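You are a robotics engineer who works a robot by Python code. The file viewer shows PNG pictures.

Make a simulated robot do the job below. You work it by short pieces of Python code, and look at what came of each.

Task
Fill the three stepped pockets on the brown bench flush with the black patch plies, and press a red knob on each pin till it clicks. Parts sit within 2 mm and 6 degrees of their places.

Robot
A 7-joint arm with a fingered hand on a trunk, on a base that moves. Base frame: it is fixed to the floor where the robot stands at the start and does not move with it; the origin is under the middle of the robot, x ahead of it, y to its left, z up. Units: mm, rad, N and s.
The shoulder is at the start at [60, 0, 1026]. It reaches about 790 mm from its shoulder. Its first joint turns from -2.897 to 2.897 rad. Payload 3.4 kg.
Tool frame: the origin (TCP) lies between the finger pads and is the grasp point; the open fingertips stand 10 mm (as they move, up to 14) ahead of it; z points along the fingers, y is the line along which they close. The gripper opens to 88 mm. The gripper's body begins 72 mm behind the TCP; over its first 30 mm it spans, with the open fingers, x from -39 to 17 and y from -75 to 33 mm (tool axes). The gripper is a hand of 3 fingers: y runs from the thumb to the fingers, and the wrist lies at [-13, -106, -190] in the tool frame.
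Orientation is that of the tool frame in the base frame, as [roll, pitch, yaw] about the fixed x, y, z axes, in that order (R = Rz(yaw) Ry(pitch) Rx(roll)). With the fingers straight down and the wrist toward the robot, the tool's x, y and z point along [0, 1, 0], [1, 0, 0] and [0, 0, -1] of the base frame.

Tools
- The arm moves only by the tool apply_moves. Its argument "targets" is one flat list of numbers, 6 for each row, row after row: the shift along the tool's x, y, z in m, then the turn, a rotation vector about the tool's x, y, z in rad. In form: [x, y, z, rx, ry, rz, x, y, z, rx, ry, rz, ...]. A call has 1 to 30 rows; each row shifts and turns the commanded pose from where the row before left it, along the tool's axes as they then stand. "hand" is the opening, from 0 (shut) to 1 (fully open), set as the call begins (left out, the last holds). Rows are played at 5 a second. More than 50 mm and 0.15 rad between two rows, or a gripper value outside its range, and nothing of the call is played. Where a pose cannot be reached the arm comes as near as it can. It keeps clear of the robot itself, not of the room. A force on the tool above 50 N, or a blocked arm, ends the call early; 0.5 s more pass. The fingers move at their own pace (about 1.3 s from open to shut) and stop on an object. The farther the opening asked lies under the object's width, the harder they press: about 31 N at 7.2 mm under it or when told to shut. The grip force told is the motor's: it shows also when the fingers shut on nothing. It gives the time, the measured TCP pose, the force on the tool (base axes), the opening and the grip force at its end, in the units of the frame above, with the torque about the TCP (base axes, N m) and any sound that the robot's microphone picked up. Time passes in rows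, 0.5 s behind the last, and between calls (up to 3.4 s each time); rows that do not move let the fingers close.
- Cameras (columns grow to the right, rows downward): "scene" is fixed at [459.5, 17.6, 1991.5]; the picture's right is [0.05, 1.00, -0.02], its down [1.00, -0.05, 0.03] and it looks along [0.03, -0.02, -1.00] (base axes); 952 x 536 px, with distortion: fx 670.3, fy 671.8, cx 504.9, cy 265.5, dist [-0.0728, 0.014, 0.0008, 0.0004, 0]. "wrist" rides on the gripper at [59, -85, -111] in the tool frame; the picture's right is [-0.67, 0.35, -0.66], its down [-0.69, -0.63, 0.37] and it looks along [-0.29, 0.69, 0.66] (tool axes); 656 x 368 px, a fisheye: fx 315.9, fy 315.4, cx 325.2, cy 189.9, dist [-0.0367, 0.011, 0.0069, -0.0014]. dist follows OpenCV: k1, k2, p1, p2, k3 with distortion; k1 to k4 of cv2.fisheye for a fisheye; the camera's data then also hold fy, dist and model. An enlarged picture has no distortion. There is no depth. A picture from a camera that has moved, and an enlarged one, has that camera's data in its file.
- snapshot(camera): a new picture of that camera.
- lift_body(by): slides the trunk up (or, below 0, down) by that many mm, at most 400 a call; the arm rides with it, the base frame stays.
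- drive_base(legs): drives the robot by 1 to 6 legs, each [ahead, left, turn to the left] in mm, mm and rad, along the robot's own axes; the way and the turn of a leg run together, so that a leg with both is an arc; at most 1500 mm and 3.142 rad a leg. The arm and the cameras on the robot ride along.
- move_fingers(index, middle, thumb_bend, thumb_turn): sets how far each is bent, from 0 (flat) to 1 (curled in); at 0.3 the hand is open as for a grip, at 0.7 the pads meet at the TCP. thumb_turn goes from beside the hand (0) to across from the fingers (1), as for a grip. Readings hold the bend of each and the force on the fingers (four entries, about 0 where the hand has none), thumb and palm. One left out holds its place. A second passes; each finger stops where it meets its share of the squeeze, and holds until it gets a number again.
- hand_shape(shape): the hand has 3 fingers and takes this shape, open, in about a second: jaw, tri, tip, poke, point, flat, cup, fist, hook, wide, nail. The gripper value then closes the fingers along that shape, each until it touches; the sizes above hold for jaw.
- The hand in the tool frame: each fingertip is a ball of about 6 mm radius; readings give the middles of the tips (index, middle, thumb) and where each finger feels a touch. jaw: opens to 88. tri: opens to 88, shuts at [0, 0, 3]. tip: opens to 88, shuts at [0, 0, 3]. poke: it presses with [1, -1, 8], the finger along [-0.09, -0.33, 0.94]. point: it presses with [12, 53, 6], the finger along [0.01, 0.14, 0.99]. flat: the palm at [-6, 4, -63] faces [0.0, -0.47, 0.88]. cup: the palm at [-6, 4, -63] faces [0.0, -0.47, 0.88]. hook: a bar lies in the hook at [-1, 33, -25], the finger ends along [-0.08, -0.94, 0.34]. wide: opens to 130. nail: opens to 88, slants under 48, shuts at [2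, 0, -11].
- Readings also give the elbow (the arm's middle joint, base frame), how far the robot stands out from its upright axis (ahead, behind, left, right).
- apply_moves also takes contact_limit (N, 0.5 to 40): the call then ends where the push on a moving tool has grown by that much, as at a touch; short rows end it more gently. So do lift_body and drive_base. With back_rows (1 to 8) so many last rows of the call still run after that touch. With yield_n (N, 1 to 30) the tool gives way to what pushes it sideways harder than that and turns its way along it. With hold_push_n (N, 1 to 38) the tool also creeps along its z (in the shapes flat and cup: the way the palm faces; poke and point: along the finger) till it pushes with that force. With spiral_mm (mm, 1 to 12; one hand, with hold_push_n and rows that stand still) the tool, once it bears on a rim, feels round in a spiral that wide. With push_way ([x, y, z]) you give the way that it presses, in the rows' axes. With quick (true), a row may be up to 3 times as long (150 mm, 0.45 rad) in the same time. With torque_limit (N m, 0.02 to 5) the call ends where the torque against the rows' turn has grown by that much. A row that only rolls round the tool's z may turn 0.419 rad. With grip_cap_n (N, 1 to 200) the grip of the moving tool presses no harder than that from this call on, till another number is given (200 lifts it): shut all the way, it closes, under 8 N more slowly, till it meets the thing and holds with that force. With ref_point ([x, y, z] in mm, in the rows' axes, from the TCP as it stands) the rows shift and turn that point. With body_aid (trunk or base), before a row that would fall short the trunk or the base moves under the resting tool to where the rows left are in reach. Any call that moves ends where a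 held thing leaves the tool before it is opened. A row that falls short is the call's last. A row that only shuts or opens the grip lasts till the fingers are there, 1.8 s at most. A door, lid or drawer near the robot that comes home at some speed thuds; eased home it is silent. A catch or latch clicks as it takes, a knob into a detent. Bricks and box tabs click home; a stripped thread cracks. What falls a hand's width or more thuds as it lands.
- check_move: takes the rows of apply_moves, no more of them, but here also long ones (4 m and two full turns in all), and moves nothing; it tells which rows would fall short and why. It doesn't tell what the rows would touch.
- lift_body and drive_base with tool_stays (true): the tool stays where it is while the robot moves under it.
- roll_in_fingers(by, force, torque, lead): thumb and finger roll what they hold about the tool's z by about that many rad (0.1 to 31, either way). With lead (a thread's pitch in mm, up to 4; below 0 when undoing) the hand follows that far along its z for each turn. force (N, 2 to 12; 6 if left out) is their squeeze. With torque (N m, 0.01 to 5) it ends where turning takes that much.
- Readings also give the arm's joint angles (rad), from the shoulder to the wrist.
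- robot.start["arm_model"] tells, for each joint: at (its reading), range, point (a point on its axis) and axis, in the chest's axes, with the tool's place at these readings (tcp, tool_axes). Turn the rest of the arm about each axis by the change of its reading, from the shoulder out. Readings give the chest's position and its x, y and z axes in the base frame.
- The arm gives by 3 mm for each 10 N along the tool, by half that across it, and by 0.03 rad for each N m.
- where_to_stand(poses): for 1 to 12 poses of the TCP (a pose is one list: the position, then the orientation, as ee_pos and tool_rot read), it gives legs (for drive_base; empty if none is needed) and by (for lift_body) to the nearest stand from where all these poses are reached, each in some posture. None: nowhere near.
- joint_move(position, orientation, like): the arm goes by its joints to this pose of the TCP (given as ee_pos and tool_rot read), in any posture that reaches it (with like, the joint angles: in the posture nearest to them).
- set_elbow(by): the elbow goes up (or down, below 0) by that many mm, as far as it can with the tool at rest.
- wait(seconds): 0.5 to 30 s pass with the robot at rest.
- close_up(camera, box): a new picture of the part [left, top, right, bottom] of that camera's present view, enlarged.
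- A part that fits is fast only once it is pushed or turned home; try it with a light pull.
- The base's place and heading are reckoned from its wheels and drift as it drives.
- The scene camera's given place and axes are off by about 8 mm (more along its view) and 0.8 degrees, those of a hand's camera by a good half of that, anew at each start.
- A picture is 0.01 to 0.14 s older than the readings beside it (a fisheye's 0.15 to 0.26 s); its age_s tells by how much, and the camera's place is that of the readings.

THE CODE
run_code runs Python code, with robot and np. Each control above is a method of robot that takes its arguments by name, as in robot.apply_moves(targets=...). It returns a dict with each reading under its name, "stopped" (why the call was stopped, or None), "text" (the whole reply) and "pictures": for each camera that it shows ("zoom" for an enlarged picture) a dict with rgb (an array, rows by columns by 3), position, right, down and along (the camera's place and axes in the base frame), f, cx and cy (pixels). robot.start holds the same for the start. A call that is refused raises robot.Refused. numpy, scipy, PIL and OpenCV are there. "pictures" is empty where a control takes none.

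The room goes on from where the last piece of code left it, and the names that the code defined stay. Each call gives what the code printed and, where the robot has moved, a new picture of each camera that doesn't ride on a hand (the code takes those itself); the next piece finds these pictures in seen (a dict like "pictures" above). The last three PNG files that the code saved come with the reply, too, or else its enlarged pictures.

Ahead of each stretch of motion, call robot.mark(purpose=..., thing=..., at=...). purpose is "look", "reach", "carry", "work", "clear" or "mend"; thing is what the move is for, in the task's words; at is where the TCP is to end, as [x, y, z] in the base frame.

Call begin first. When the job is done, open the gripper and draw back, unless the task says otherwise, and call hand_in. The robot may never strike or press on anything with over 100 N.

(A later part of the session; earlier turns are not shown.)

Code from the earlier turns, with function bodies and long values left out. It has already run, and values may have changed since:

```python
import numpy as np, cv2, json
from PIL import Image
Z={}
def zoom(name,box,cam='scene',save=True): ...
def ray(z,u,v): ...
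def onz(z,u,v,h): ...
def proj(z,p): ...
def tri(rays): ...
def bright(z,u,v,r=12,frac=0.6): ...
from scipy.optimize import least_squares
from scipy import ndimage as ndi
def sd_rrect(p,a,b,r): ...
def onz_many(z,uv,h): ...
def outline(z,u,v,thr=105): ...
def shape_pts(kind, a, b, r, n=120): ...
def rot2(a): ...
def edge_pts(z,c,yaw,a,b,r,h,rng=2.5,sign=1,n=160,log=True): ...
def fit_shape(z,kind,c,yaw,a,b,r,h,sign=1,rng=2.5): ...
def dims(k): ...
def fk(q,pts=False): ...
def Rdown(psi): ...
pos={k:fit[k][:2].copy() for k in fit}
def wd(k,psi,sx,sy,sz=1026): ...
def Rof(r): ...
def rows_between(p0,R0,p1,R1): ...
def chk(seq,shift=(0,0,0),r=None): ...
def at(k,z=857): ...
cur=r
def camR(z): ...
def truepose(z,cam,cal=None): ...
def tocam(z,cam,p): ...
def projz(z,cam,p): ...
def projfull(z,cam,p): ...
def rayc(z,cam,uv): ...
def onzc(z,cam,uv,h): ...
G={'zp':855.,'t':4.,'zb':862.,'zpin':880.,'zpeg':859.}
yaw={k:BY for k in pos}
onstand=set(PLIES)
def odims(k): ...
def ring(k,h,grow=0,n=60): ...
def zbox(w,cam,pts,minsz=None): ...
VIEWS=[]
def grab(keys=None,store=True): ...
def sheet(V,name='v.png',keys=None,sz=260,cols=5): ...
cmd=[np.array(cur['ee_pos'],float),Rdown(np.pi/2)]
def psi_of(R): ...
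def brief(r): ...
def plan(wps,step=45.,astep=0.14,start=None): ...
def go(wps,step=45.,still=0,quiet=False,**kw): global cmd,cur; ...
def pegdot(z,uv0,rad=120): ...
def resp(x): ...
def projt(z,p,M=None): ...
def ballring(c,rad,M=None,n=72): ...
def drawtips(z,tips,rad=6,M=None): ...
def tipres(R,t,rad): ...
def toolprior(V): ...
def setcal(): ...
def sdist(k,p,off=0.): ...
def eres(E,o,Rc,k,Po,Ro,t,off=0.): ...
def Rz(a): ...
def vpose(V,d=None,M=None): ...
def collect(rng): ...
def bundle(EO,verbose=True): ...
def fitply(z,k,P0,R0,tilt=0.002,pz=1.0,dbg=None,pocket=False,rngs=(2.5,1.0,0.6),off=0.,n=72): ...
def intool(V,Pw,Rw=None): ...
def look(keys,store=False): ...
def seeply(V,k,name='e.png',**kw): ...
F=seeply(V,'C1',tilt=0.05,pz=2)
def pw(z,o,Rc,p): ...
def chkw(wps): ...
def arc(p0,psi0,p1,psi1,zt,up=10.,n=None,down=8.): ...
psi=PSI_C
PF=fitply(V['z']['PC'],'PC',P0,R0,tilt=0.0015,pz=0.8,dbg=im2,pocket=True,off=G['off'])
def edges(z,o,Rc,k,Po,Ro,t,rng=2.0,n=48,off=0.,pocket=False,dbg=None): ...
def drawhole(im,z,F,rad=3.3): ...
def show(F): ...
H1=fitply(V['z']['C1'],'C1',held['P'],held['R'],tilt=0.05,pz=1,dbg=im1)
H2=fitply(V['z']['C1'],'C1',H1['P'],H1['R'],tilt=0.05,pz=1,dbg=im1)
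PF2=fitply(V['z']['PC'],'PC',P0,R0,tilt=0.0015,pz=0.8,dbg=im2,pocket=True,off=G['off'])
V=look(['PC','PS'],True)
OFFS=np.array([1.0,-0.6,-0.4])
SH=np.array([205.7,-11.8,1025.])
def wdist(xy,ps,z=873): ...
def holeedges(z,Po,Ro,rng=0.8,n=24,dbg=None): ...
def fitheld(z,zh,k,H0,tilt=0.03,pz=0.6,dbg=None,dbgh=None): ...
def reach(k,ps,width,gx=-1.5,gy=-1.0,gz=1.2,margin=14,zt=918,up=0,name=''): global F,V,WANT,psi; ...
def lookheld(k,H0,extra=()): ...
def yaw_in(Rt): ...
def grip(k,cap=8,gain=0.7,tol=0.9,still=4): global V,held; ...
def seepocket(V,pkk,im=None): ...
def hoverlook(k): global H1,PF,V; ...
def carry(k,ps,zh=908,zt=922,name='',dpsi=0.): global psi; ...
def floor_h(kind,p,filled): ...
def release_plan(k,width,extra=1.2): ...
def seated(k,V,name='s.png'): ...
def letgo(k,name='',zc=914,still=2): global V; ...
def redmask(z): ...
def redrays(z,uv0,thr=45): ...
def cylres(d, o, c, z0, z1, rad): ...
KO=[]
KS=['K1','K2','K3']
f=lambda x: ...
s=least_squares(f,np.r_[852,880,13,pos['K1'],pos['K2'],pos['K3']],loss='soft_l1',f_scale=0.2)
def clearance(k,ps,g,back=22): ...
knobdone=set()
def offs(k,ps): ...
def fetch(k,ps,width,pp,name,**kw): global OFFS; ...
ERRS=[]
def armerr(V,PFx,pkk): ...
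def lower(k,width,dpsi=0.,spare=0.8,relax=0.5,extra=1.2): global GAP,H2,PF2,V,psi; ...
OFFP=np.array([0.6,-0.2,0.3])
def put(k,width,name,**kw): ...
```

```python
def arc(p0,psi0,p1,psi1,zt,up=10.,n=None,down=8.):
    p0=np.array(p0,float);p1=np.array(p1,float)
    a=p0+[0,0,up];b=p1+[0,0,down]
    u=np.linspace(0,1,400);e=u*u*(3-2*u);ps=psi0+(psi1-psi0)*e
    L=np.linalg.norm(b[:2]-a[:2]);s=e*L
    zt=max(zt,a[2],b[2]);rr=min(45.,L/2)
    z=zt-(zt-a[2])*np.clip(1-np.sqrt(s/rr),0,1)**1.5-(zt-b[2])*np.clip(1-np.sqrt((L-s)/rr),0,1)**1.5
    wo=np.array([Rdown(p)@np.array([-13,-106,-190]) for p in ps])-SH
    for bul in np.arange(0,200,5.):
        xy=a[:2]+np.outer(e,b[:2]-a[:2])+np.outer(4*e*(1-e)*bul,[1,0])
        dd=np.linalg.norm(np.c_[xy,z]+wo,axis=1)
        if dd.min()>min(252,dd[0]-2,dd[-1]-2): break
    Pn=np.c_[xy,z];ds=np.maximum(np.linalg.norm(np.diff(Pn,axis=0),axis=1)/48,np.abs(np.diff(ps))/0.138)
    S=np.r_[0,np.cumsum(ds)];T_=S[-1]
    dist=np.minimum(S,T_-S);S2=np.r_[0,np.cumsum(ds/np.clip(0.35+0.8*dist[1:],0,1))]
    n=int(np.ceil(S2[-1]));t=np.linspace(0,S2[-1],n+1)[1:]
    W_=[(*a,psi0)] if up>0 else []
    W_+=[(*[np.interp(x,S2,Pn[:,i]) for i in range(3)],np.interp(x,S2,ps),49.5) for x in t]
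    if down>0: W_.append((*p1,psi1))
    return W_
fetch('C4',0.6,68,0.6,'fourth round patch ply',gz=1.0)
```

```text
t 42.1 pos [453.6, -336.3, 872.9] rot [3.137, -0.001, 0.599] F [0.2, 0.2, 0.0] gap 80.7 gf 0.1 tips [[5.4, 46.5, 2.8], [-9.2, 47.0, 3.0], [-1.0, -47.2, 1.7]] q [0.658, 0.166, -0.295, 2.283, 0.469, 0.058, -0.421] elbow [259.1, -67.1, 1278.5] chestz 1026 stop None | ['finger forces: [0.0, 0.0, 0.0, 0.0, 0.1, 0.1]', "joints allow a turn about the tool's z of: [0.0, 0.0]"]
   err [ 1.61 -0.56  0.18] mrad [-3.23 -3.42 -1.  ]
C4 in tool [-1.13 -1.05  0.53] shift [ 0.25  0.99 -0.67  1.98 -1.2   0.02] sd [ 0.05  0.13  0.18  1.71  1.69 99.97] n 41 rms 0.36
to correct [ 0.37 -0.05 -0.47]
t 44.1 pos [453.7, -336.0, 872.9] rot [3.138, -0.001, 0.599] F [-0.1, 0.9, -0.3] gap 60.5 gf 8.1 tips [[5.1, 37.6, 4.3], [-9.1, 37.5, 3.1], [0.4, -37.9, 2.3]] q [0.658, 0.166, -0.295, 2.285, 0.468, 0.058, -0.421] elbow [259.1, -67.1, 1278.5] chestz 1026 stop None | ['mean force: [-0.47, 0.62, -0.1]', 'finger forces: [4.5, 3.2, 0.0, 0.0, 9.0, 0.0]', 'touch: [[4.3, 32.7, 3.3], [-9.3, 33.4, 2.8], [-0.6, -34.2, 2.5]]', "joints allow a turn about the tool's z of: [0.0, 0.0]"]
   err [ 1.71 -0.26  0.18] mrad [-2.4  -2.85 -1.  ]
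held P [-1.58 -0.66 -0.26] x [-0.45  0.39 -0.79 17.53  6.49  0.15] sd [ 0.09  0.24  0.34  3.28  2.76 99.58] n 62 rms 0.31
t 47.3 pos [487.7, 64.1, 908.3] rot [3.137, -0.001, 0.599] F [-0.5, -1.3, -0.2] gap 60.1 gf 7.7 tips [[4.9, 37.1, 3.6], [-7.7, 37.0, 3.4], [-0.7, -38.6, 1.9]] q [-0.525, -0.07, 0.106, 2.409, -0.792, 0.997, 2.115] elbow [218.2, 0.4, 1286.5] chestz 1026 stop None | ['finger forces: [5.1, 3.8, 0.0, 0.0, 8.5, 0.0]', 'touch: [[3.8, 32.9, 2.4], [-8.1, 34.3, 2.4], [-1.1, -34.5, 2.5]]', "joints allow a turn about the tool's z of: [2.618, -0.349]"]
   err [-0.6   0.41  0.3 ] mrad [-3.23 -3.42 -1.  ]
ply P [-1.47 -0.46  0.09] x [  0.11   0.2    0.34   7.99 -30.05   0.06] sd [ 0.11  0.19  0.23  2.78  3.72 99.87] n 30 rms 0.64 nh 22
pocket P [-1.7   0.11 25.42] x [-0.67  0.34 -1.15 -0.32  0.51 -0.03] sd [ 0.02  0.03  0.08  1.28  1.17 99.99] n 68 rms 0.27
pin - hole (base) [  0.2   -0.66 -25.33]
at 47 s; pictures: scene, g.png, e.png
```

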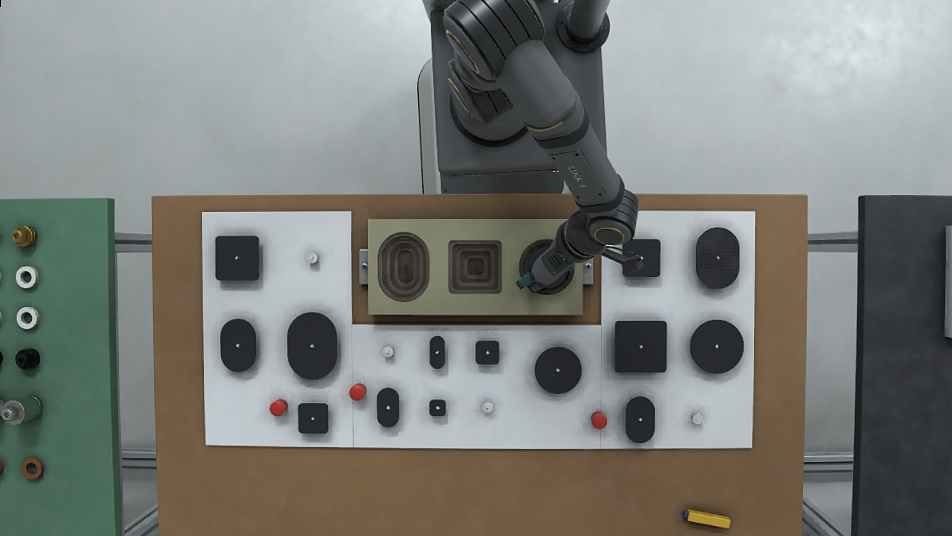

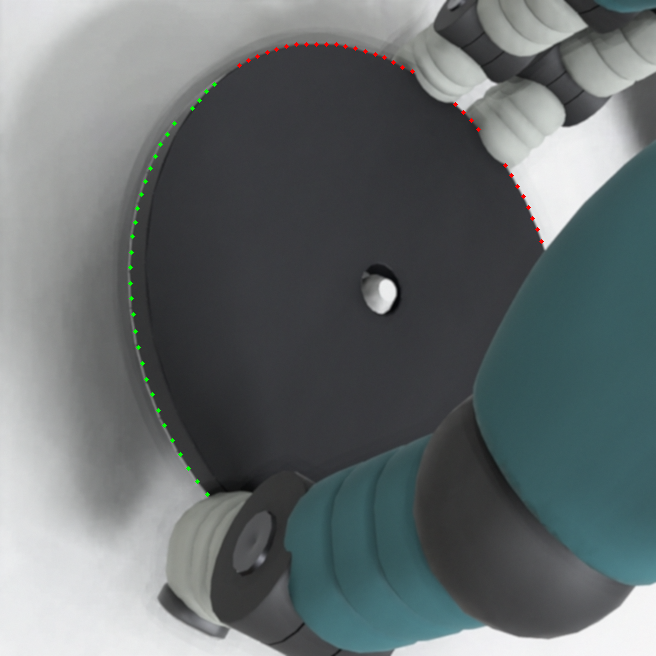

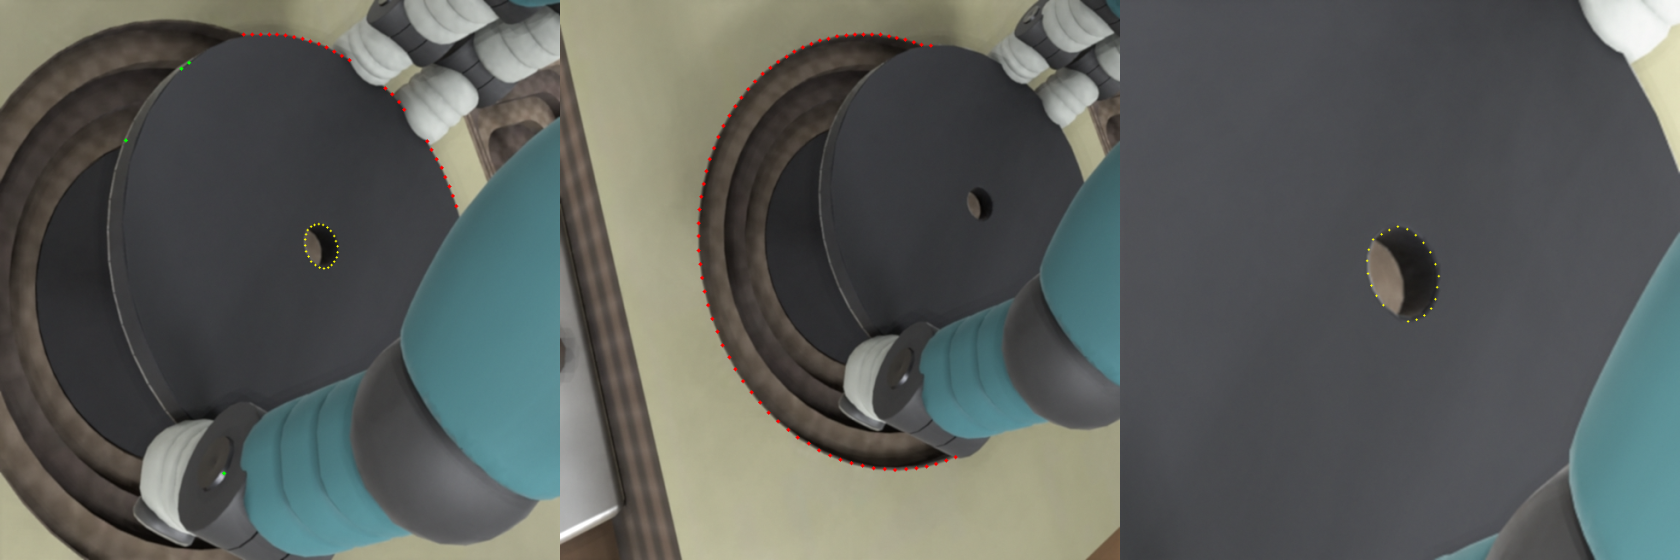

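```python
put('C4',68,'fourth round patch ply',spare=1.5)
```

```text
gap 71.3 tcp over block 7.8
t 48.8 pos [488.8, 63.5, 888.7] rot [3.137, -0.001, 0.599] F [-1.3, -1.1, 1.4] gap 60.0 gf 8.1 tips [[4.9, 37.1, 3.6], [-8.8, 38.3, 3.5], [-0.7, -38.6, 1.9]] q [-0.524, -0.012, 0.11, 2.421, -0.831, 0.953, 2.18] elbow [232.1, 7.2, 1287.6] chestz 1026 stop None | ['finger forces: [5.0, 3.9, 0.1, 0.0, 7.9, 0.0]', 'touch: [[4.1, 33.3, 3.0], [-8.5, 33.9, 3.1], [-0.8, -33.1, 1.8]]', "joints allow a turn about the tool's z of: [2.618, -0.349]"]
   err [ 0.5   0.09 -1.4 ] mrad [-3.23 -3.42 -1.  ]
pocket P [-2.1   0.04  8.91] x [-0.12  0.86  0.59 -0.43  0.98 -0.01] sd [ 0.02  0.03  0.05  0.8   0.87 99.95] n 82 rms 0.29
arm err C4 [ 0.19  0.56 -1.33] [0.62 0.98 0.06]
t 50.6 pos [489.2, 63.3, 888.7] rot [3.137, -0.001, 0.599] F [0.3, -2.3, 0.6] gap 69.1 gf 0.1 tips [[4.9, 40.7, 2.7], [-9.5, 41.1, 3.0], [-0.7, -42.1, 1.7]] q [-0.522, -0.014, 0.108, 2.423, -0.833, 0.949, 2.178] elbow [232.1, 7.2, 1287.6] chestz 1026 stop None | ['mean force: [-0.08, -0.81, 0.49]', 'finger forces: [0.9, 0.0, 0.1, 0.1, 2.4, 0.0]', 'touch: [[7.4, 44.3, 9.2], -, [1.7, -46.8, 8.1]]', "joints allow a turn about the tool's z of: [2.618, -0.349]"]
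   err [ 0.9  -0.11 -1.4 ] mrad [-3.23 -3.42 -1.  ]
t 51.6 pos [489.2, 63.3, 913.1] rot [3.137, -0.001, 0.599] F [-0.2, -0.5, -0.2] gap 71.3 gf 0.1 tips [[5.0, 40.7, 3.8], [-9.5, 41.1, 3.0], [0.1, -42.5, 2.9]] q [-0.52, -0.086, 0.106, 2.4, -0.782, 1.007, 2.091] elbow [214.7, -2.7, 1288.8] chestz 1026 stop None | ['finger forces: [0.1, 0.0, 0.1, 0.1, 0.0, 0.0]', "joints allow a turn about the tool's z of: [2.618, -0.349]"]
   err [ 0.9  -0.11 -0.9 ] mrad [-3.23 -3.42 -1.  ]
at 52 s; pictures: scene, d.png, s.png
```

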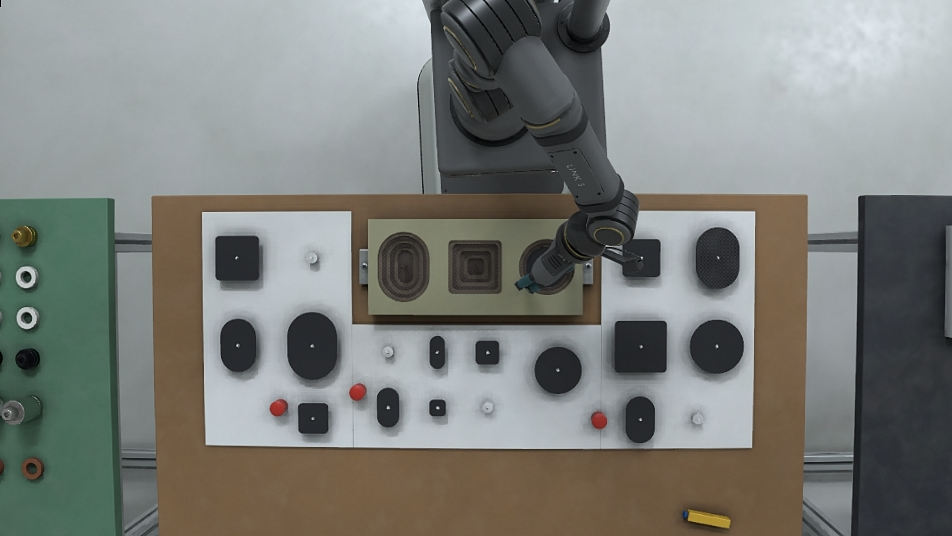

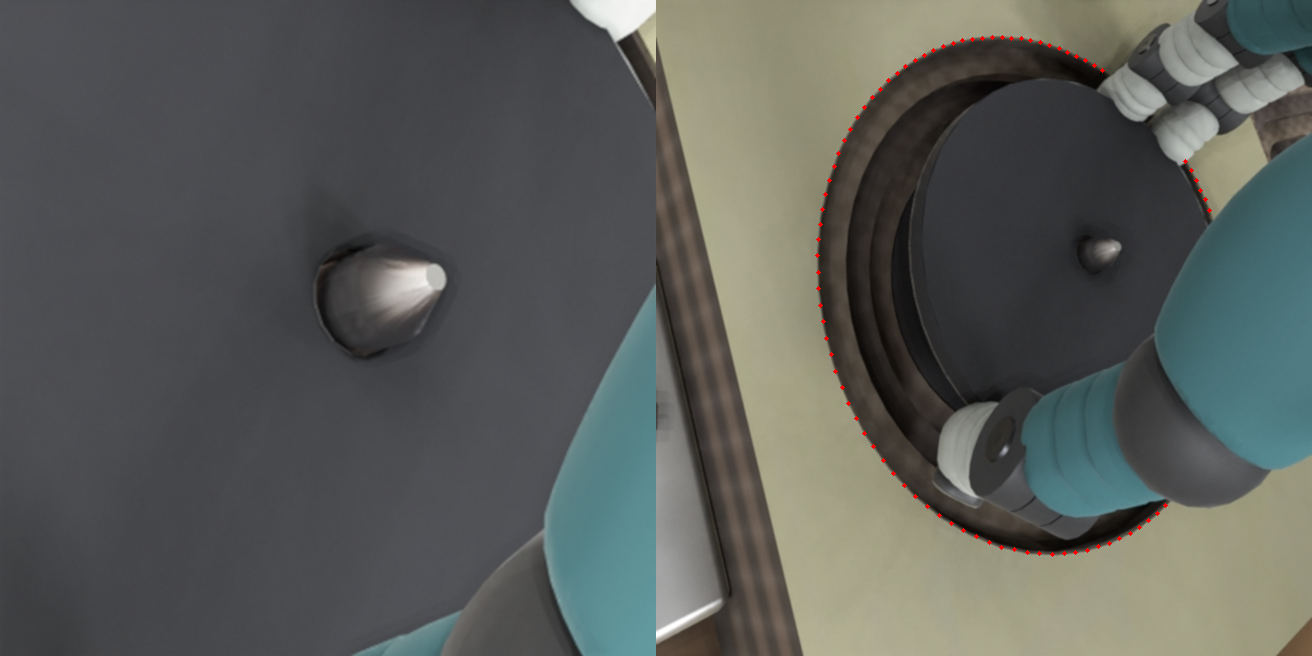

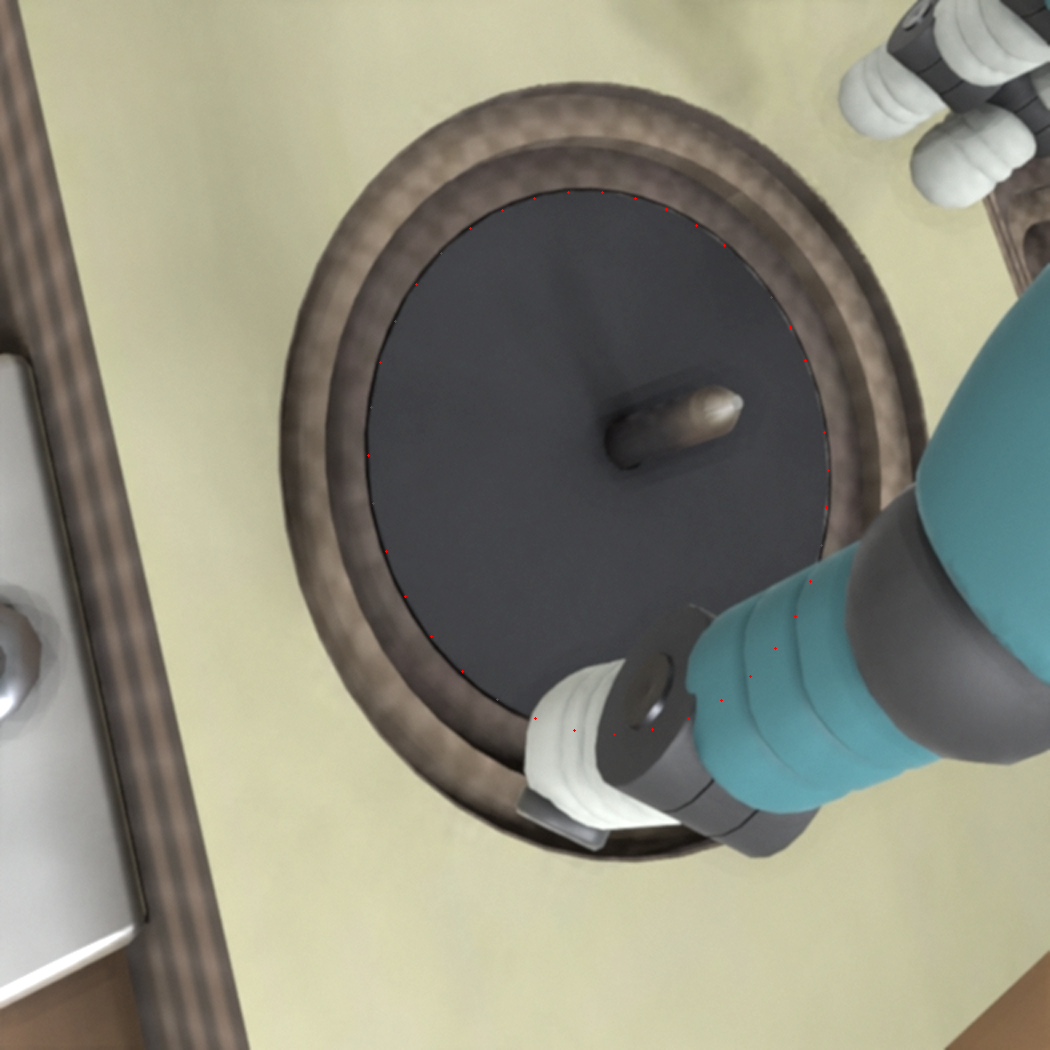

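```python
robot.mark(purpose='reach',thing='fifth round patch ply',at=[*map(float,pos['C5']),873.])
cur=robot.hand_shape(shape='wide');brief(cur)
OFFS=offs('C5',0.6)
reach('C5',0.6,80,name='fifth round patch ply',gz=1.0)
```

```text
t 52.5 pos [489.3, 63.4, 912.9] rot [3.137, -0.001, 0.599] F [-0.6, 0.2, -0.2] gap 128.6 gf 0.0 tips [[5.4, 69.4, -11.3], [-8.0, 69.6, -10.0], [-1.3, -70.4, -11.1]] q [-0.52, -0.084, 0.106, 2.4, -0.782, 1.009, 2.091] elbow [214.7, -2.7, 1288.8] chestz 1026 stop None | ['finger forces: [0.1, 0.1, 0.0, 0.0, 0.0, 0.0]']
t 54.5 pos [664.4, 74.2, 871.9] rot [3.138, 0.001, 0.599] F [-0.1, 0.0, -0.2] gap 94.2 gf 0.0 tips [[5.5, 52.6, -0.2], [-8.4, 53.6, 2.5], [-0.3, -52.9, 0.0]] q [-0.407, 0.529, 0.0, 1.731, -0.831, 0.93, 1.908] elbow [356.9, 51.2, 1233.6] chestz 1026 stop None | ['finger forces: [0.0, 0.0, 0.0, 0.0, 0.0, 0.0]', "joints allow a turn about the tool's z of: [1.745, -3.665]"]
   err [ 0.46  0.03 -1.18] mrad [-3.53 -1.2  -1.  ]
C5 in tool [-1.91  0.13  3.49] shift [-0.09  0.32  2.69  2.69  0.19  0.05] sd [ 0.05  0.11  0.17  1.57  1.63 99.92] n 42 rms 0.34
to correct [-0.41  1.13  2.49]
at 54 s; pictures: scene, e.png
```

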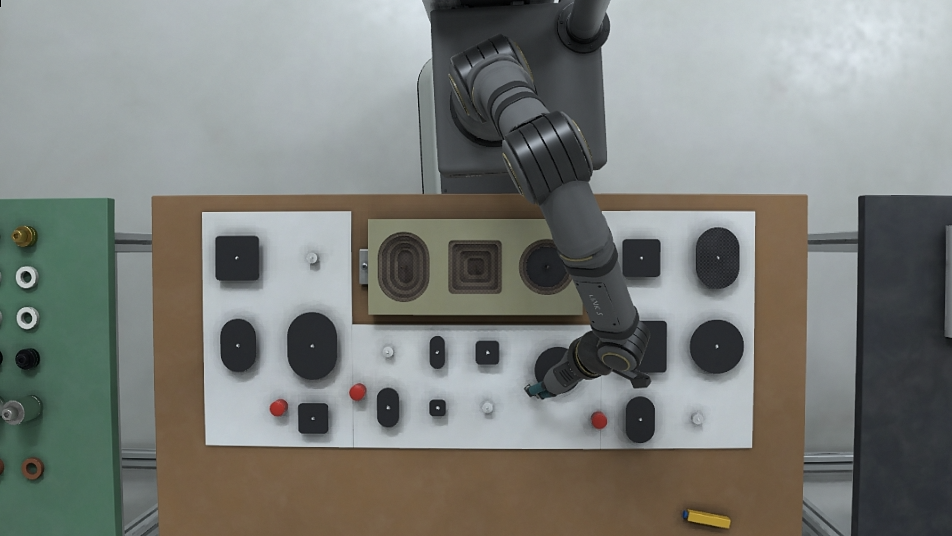

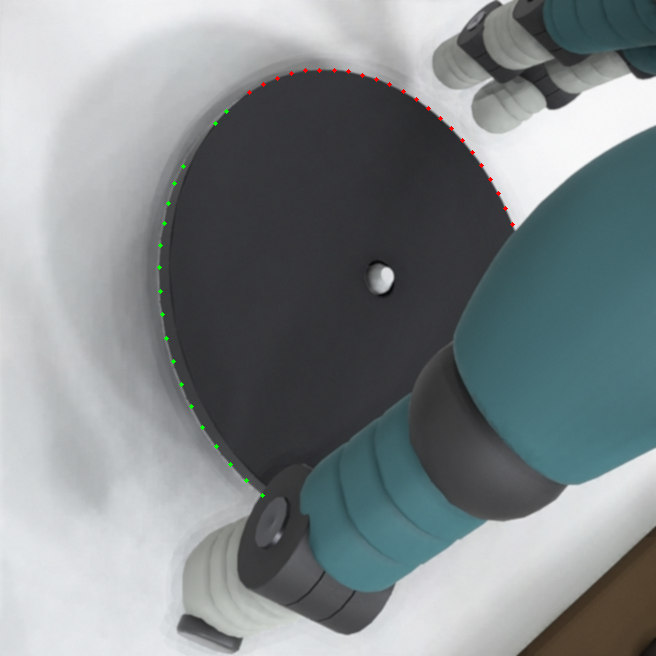

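```python
Vold=V
V=look(['C5']);F=seeply(V,'C5');print(V['full']['position'],Vold['full']['position'],V['z']['C5']['age_s'],Vold['z']['C5']['age_s'],Vold['z']['C5']['position'])
print(np.abs(V['z']['C5']['rgb'].astype(float)-Vold['z']['C5']['rgb']).mean(),toolprior(V)[2])
```

```text
C5 in tool [-1.91  0.12  3.48] shift [-0.09  0.31  2.69  2.78  0.07  0.04] sd [ 0.04  0.11  0.17  1.57  1.62 99.92] n 43 rms 0.31
[665.4 178.1 982.5] [665.4 178.1 982.5] 0.207 0.207 [665.4 178.1 982.5]
5.043909875074361 (array([664.4,  74.2, 871.9]), array([665.13,  74.43, 871.69]), array([664.99,  75.85, 873.05]))
at 54 s; pictures: e.png
```

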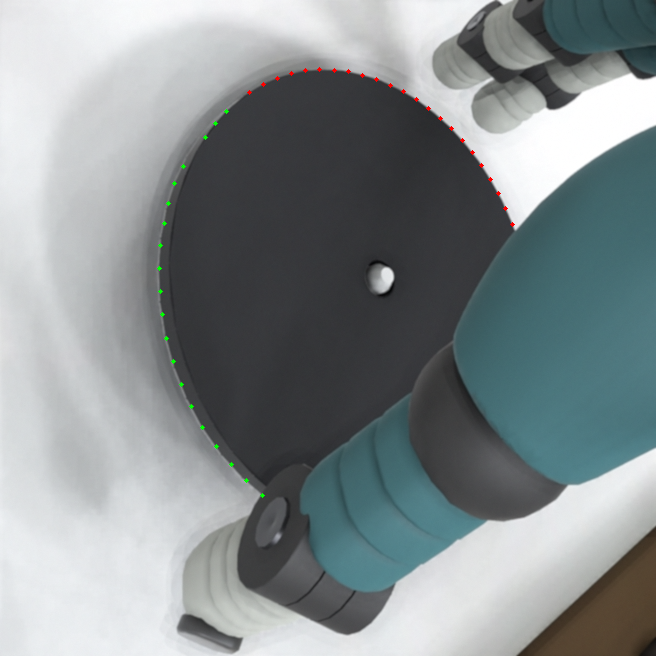

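```python
cur=robot.wait(seconds=0.5);brief(cur)
V=look(['C5']);F=seeply(V,'C5');print(toolprior(V)[2])
```

```text
t 55.0 pos [664.4, 74.1, 872.1] rot [3.137, -0.001, 0.599] F [0.3, 0.4, 0.2] gap 94.2 gf 0.1 tips [[5.5, 52.6, -0.2], [-8.4, 53.6, 2.5], [-0.3, -52.9, 0.0]] q [-0.407, 0.527, 0.0, 1.733, -0.831, 0.93, 1.908] elbow [356.9, 51.2, 1233.6] chestz 1026 stop None | ['mean force: [0.23, -0.04, -0.18]', 'finger forces: [0.0, 0.0, 0.0, 0.1, 0.0, 0.0]']
C5 in tool [-1.8   0.07  0.88] shift [-0.2   0.29 -0.17  1.89 -0.58 -0.14] sd [ 0.05  0.12  0.17  1.6   1.62 99.97] n 41 rms 0.32
(array([664.4,  74.1, 872.1]), array([665.1 ,  74.35, 871.87]), array([664.53,  75.58, 873.43]))
at 55 s; pictures: scene, e.png
```

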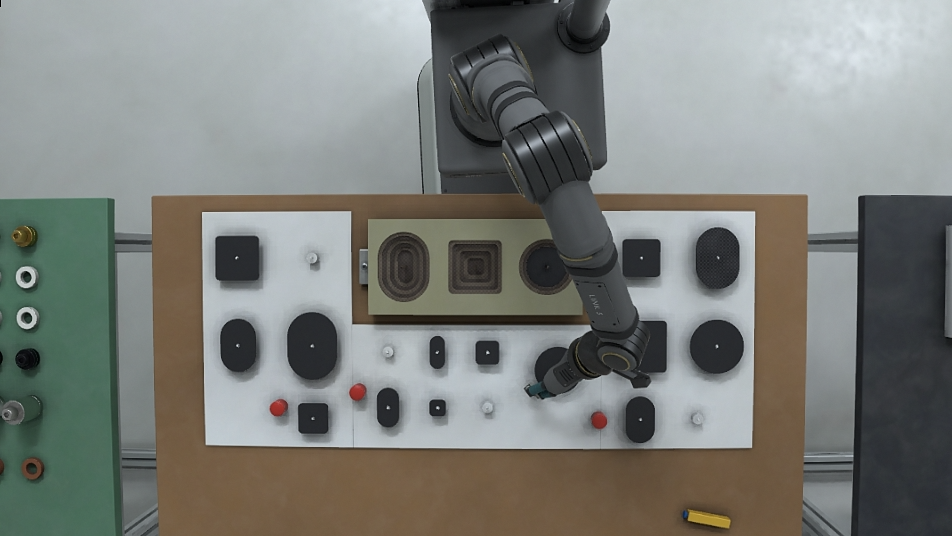

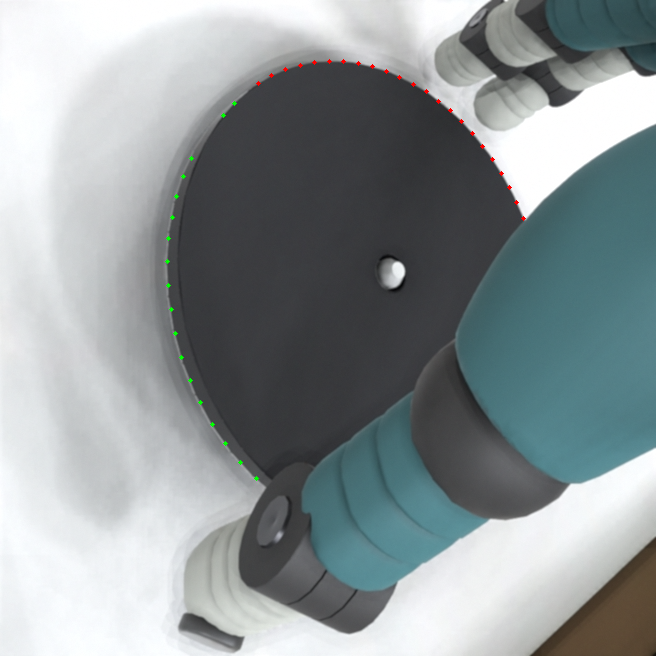

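```python
_go=go
def go(wps,step=45.,still=None,**kw):
    return _go(wps,step=step,still=(1 if still is None else still),**kw)
grip('C5')
assert cur['gripper_force']>5 and 67<cur['finger_gap']<83
carry('C5',0.6,name='fifth round patch ply')
```

```text
t 56.9 pos [665.7, 74.7, 872.7] rot [3.138, -0.001, 0.599] F [-1.0, -0.3, 0.4] gap 73.2 gf 8.2 tips [[4.7, 41.2, 3.6], [-10.4, 41.5, 2.7], [-0.1, -45.2, 2.2]] q [-0.405, 0.531, 0.0, 1.73, -0.829, 0.929, 1.906] elbow [352.1, 50.9, 1233.9] chestz 1026 stop None | ['mean force: [0.02, -0.04, 0.29]', 'finger forces: [4.9, 3.2, 0.0, 0.1, 8.1, 0.1]', 'touch: [[5.2, 37.9, 2.2], [-8.5, 38.4, 3.0], [-0.1, -40.2, 0.1]]', "joints allow a turn about the tool's z of: [1.745, -3.665]"]
   err [ 1.76  0.53 -0.38] mrad [-2.4  -2.85 -1.  ]
held P [-1.81 -1.37  0.89] x [-0.01 -1.43  0.01 -9.28 -6.67  0.25] sd [ 0.03  0.04  0.06  1.23  1.8  99.84] n 71 rms 0.38
t 59.0 pos [489.9, 63.3, 908.2] rot [3.137, -0.001, 0.599] F [0.5, 0.1, -0.7] gap 73.9 gf 7.8 tips [[3.6, 43.0, 3.2], [-8.5, 42.3, 2.7], [-0.1, -45.2, 2.2]] q [-0.524, -0.068, 0.101, 2.402, -0.794, 0.995, 2.107] elbow [220.6, -2.4, 1288.2] chestz 1026 stop None | ['finger forces: [4.9, 3.8, 0.0, 0.1, 8.2, 0.0]', 'touch: [[3.2, 39.1, 2.6], [-8.3, 38.0, 3.2], [-0.2, -40.8, 1.8]]', "joints allow a turn about the tool's z of: [2.618, -0.349]"]
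   err [1.01 0.06 0.2 ] mrad [-3.23 -3.42 -1.  ]
ply P [-1.85 -1.19  0.61] x [-0.03  0.18 -0.28 18.15 -1.28 -0.03] sd [ 0.08  0.16  0.2   2.08  3.14 99.95] n 32 rms 0.39 nh 16
pocket P [-2.89 -2.51 27.17] x [-0.03 -0.53  0.15 -0.37  0.63 -0.03] sd [ 0.02  0.03  0.08  1.39  1.13 99.99] n 65 rms 0.32
pin - hole (base) [ -1.52   0.44 -26.57]
at 59 s; pictures: scene, g.png, e.png
```

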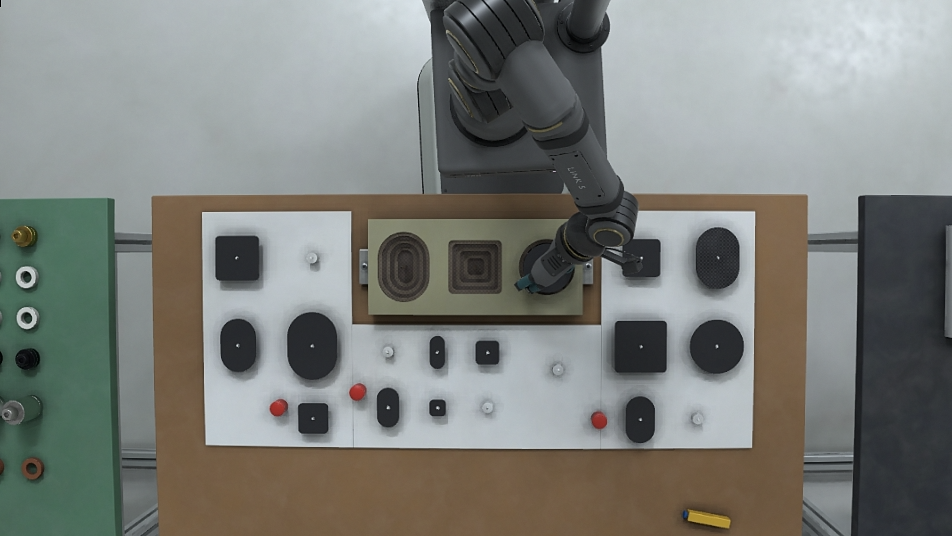

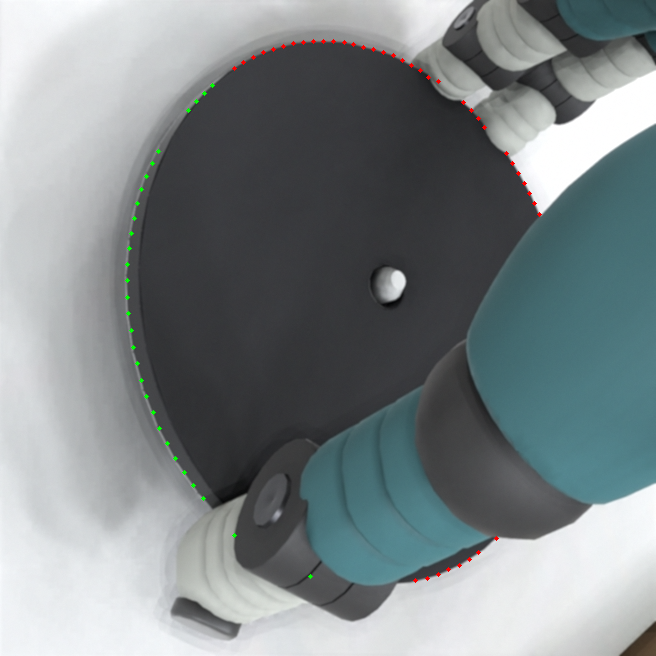

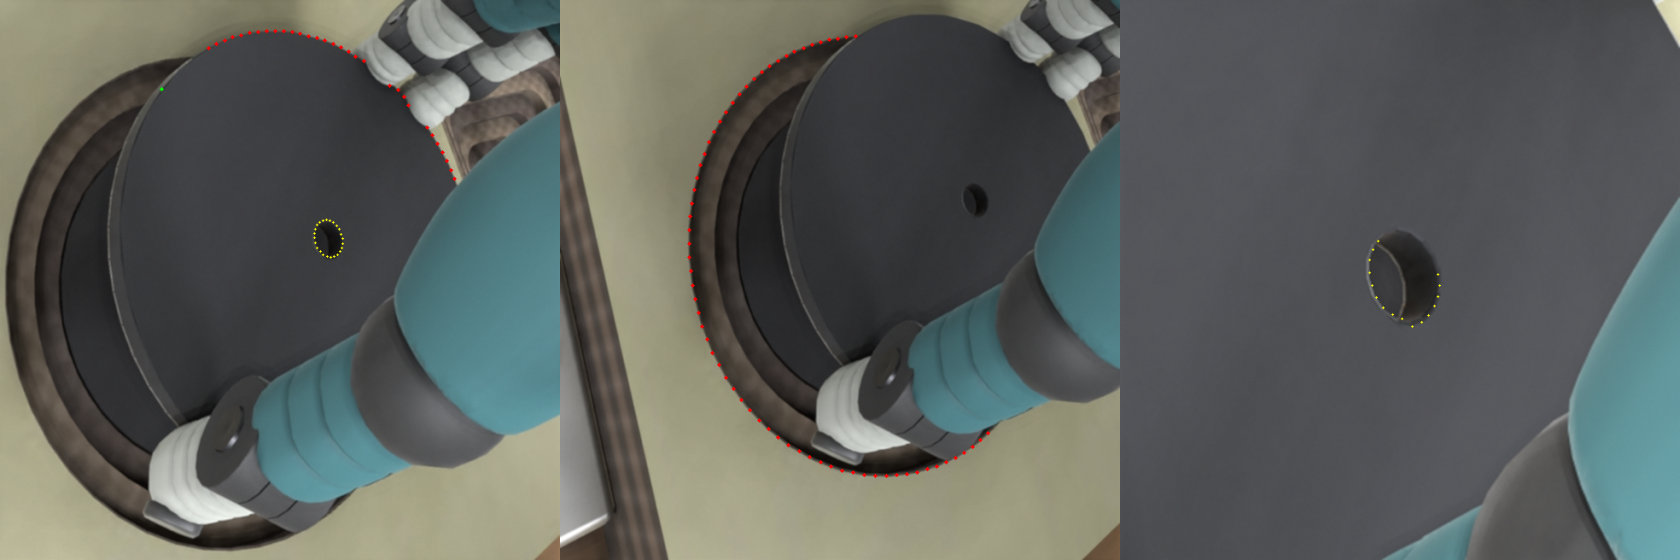

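```python
put('C5',80,'fifth round patch ply',spare=1.5)
```

```text
gap 84.8 tcp over block 9.2
t 60.3 pos [488.0, 63.2, 891.6] rot [3.139, -0.002, 0.598] F [0.7, -1.2, -0.9] gap 73.9 gf 7.6 tips [[3.6, 43.0, 3.2], [-8.2, 43.0, 3.1], [-0.1, -45.2, 2.2]] q [-0.525, -0.021, 0.106, 2.421, -0.827, 0.956, 2.171] elbow [229.3, 1.9, 1287.7] chestz 1026 stop None | ['finger forces: [5.1, 3.9, 0.1, 0.0, 7.9, 0.1]', 'touch: [[3.2, 39.5, 1.4], [-7.8, 38.9, 2.9], [-0.2, -40.2, 1.3]]', "joints allow a turn about the tool's z of: [2.618, -0.349]"]
   err [-0.09 -0.34  0.05] mrad [-1.01 -3.11 -2.  ]
pocket P [-1.96 -1.19 11.28] x [-0.38 -0.34  0.62 -0.4  -0.11  0.08] sd [ 0.02  0.03  0.05  1.22  0.93 99.99] n 69 rms 0.35
arm err C5 [ 2.04 -0.47  0.43] [ 1.39 -0.26  0.98]
t 65.6 pos [487.9, 63.5, 891.5] rot [3.138, 0.0, 0.6] F [0.3, 0.5, -0.8] gap 79.1 gf 0.0 tips [[4.8, 47.4, 2.8], [-8.8, 47.7, 3.2], [0.7, -47.7, 1.8]] q [-0.525, -0.021, 0.106, 2.421, -0.827, 0.956, 2.171] elbow [229.3, 1.9, 1287.7] chestz 1026 stop None | ['mean force: [-0.01, -0.17, -0.02]', 'finger forces: [0.0, 0.0, 0.0, 0.0, 0.0, 0.1]', "joints allow a turn about the tool's z of: [2.618, -0.349]"]
   err [-0.19 -0.04 -0.05] mrad [-2.97 -2.03  0.  ]
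t 66.5 pos [489.5, 63.4, 914.4] rot [3.138, 0.0, 0.6] F [-0.1, -1.0, -0.5] gap 79.1 gf 0.1 tips [[4.8, 47.4, 2.8], [-8.8, 47.7, 3.2], [0.7, -47.7, 1.8]] q [-0.522, -0.086, 0.103, 2.398, -0.782, 1.007, 2.089] elbow [213.3, -0.8, 1292.5] chestz 1026 stop None | ['finger forces: [0.2, 0.0, 0.0, 0.0, 0.0, 0.1]', "joints allow a turn about the tool's z of: [2.618, -0.349]"]
   err [ 1.41 -0.14  0.4 ] mrad [-2.97 -2.03  0.  ]
at 66 s; pictures: scene, d.png, s.png
```

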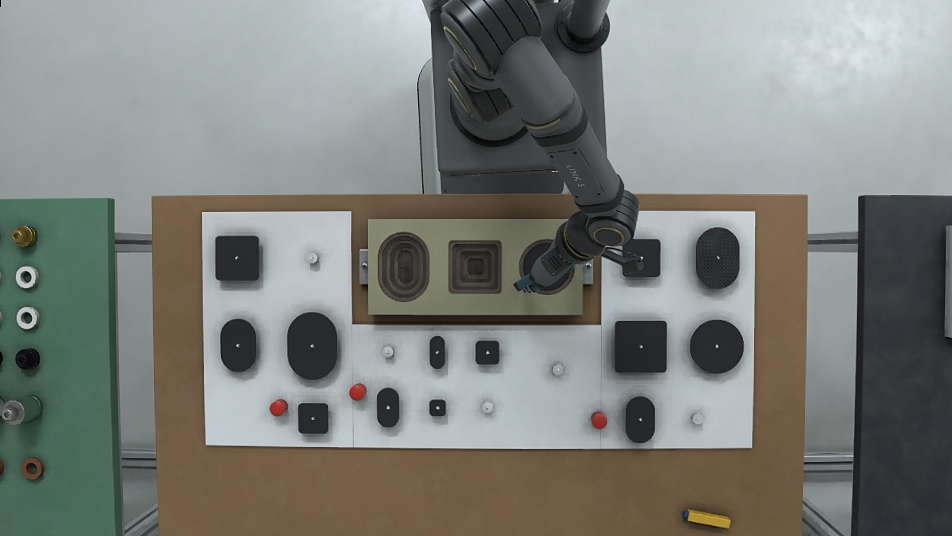

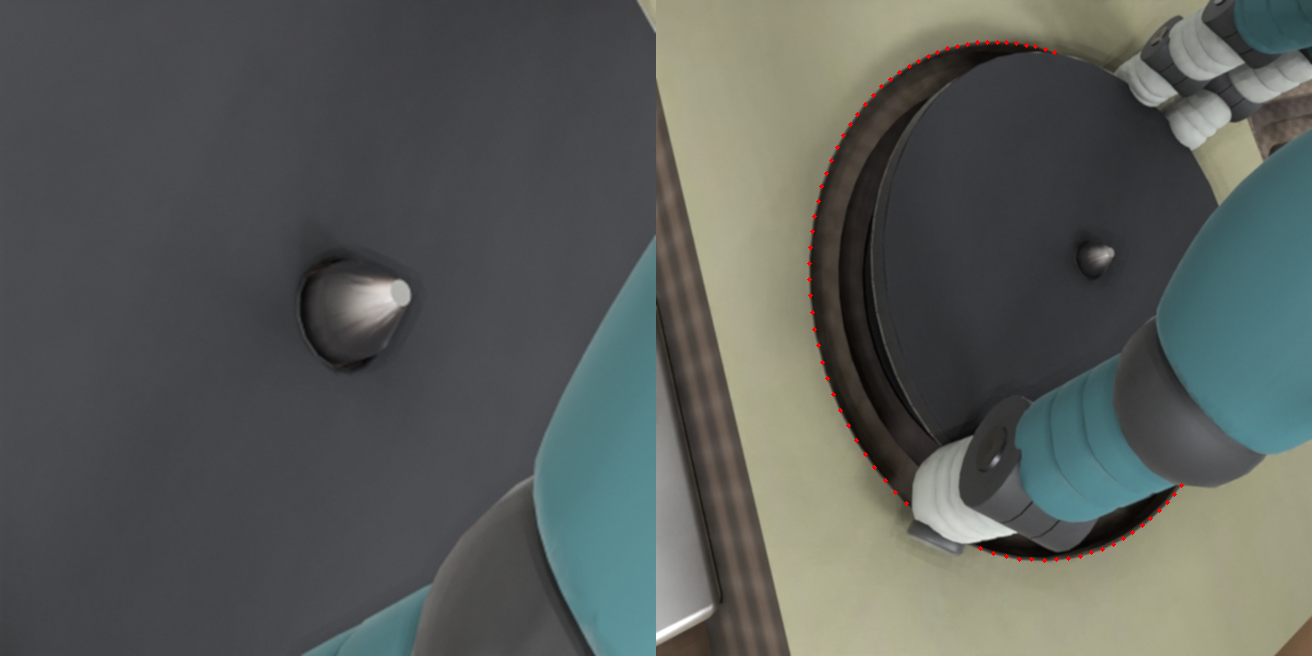

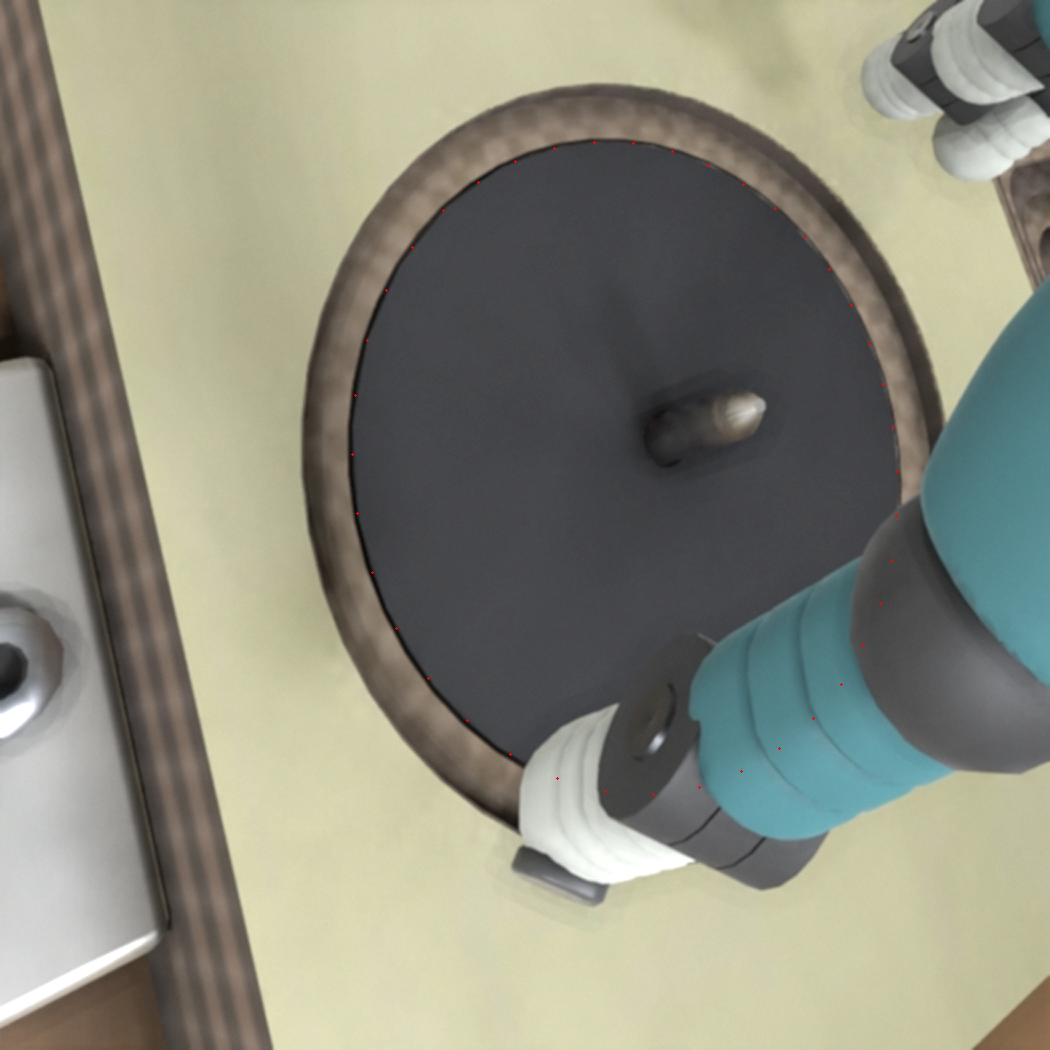

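```python
fetch('C6',1.0,92,0.6,'largest round patch ply',gz=-0.6,margin=12)
```

```text
t 69.6 pos [637.5, 346.0, 870.4] rot [3.139, -0.005, 0.997] F [0.4, -0.3, -0.2] gap 99.0 gf 0.1 tips [[4.8, 56.5, -1.6], [-8.7, 57.7, -0.5], [0.0, -57.7, -2.6]] q [-0.763, 0.927, 0.204, 1.075, -0.876, 1.216, 1.803] elbow [363.1, 149.7, 1154.8] chestz 1025 stop None | ['finger forces: [0.0, 0.0, 0.1, 0.0, 0.0, 0.1]', "joints allow a turn about the tool's z of: [0.349, -2.618]"]
   err [-0.27 -0.78 -1.6 ] mrad [ 2.8  -4.89 -3.01]
C6 in tool [-2.06 -0.9  -1.27] shift [-1.96  0.14 -0.49  3.29  0.35 -0.04] sd [ 0.04  0.11  0.17  1.37  1.72 99.9 ] n 42 rms 0.49
to correct [-0.56  0.1  -0.67]
t 71.2 pos [639.1, 346.2, 871.8] rot [3.139, -0.005, 0.997] F [0.5, 0.5, 0.9] gap 87.9 gf 8.1 tips [[4.5, 47.8, 1.7], [-8.2, 47.6, 2.8], [-0.3, -51.6, 1.3]] q [-0.763, 0.927, 0.206, 1.073, -0.876, 1.218, 1.803] elbow [363.1, 149.7, 1154.8] chestz 1025 stop None | ['mean force: [0.68, -0.46, 0.88]', 'finger forces: [5.2, 2.9, 0.0, 0.0, 8.2, 0.1]', 'touch: [[5.0, 43.8, 0.2], [-9.1, 43.1, 2.5], [-0.7, -47.0, 0.0]]', "joints allow a turn about the tool's z of: [0.349, -2.618]"]
   err [ 1.33 -0.58 -0.2 ] mrad [ 2.8  -4.89 -3.01]
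held P [-1.28 -1.46 -0.45] x [ 0.78 -0.56  0.82 -1.13 -2.88 -0.05] sd [ 0.03  0.03  0.04  1.15  1.14 99.99] n 79 rms 0.36
t 74.6 pos [490.2, 63.9, 906.5] rot [3.141, -0.004, 0.598] F [0.2, -0.5, -0.4] gap 84.9 gf 7.8 tips [[4.8, 48.5, 2.6], [-9.2, 47.2, 3.4], [-0.3, -51.6, 1.3]] q [-0.546, -0.066, 0.08, 2.405, -0.794, 0.991, 2.114] elbow [217.7, -0.5, 1286.7] chestz 1025 stop None | ['finger forces: [4.7, 2.8, 0.0, 0.0, 7.0, 0.1]', 'touch: [[4.9, 44.1, -0.1], [-8.6, 42.9, 3.3], [0.1, -48.6, 1.0]]', "joints allow a turn about the tool's z of: [2.618, -0.349]"]
   err [ 1.7   1.04 -1.5 ] mrad [ 1.77 -3.64 -2.  ]
ply P [-1.01 -2.13 -0.06] x [  0.27  -0.67   0.39  16.95 -13.6    0.15] sd [ 0.05  0.05  0.06  1.97  1.95 99.93] n 56 rms 0.55 nh 17
pocket P [-2.01 -1.2  24.69] x [ 0.38  0.13 -0.37 -0.03 -0.28 -0.02] sd [  0.05   0.11   0.31   1.49   1.47 100.  ] n 36 rms 0.28
pin - hole (base) [ -0.23  -1.29 -24.75]
at 75 s; pictures: scene, g.png, e.png
```

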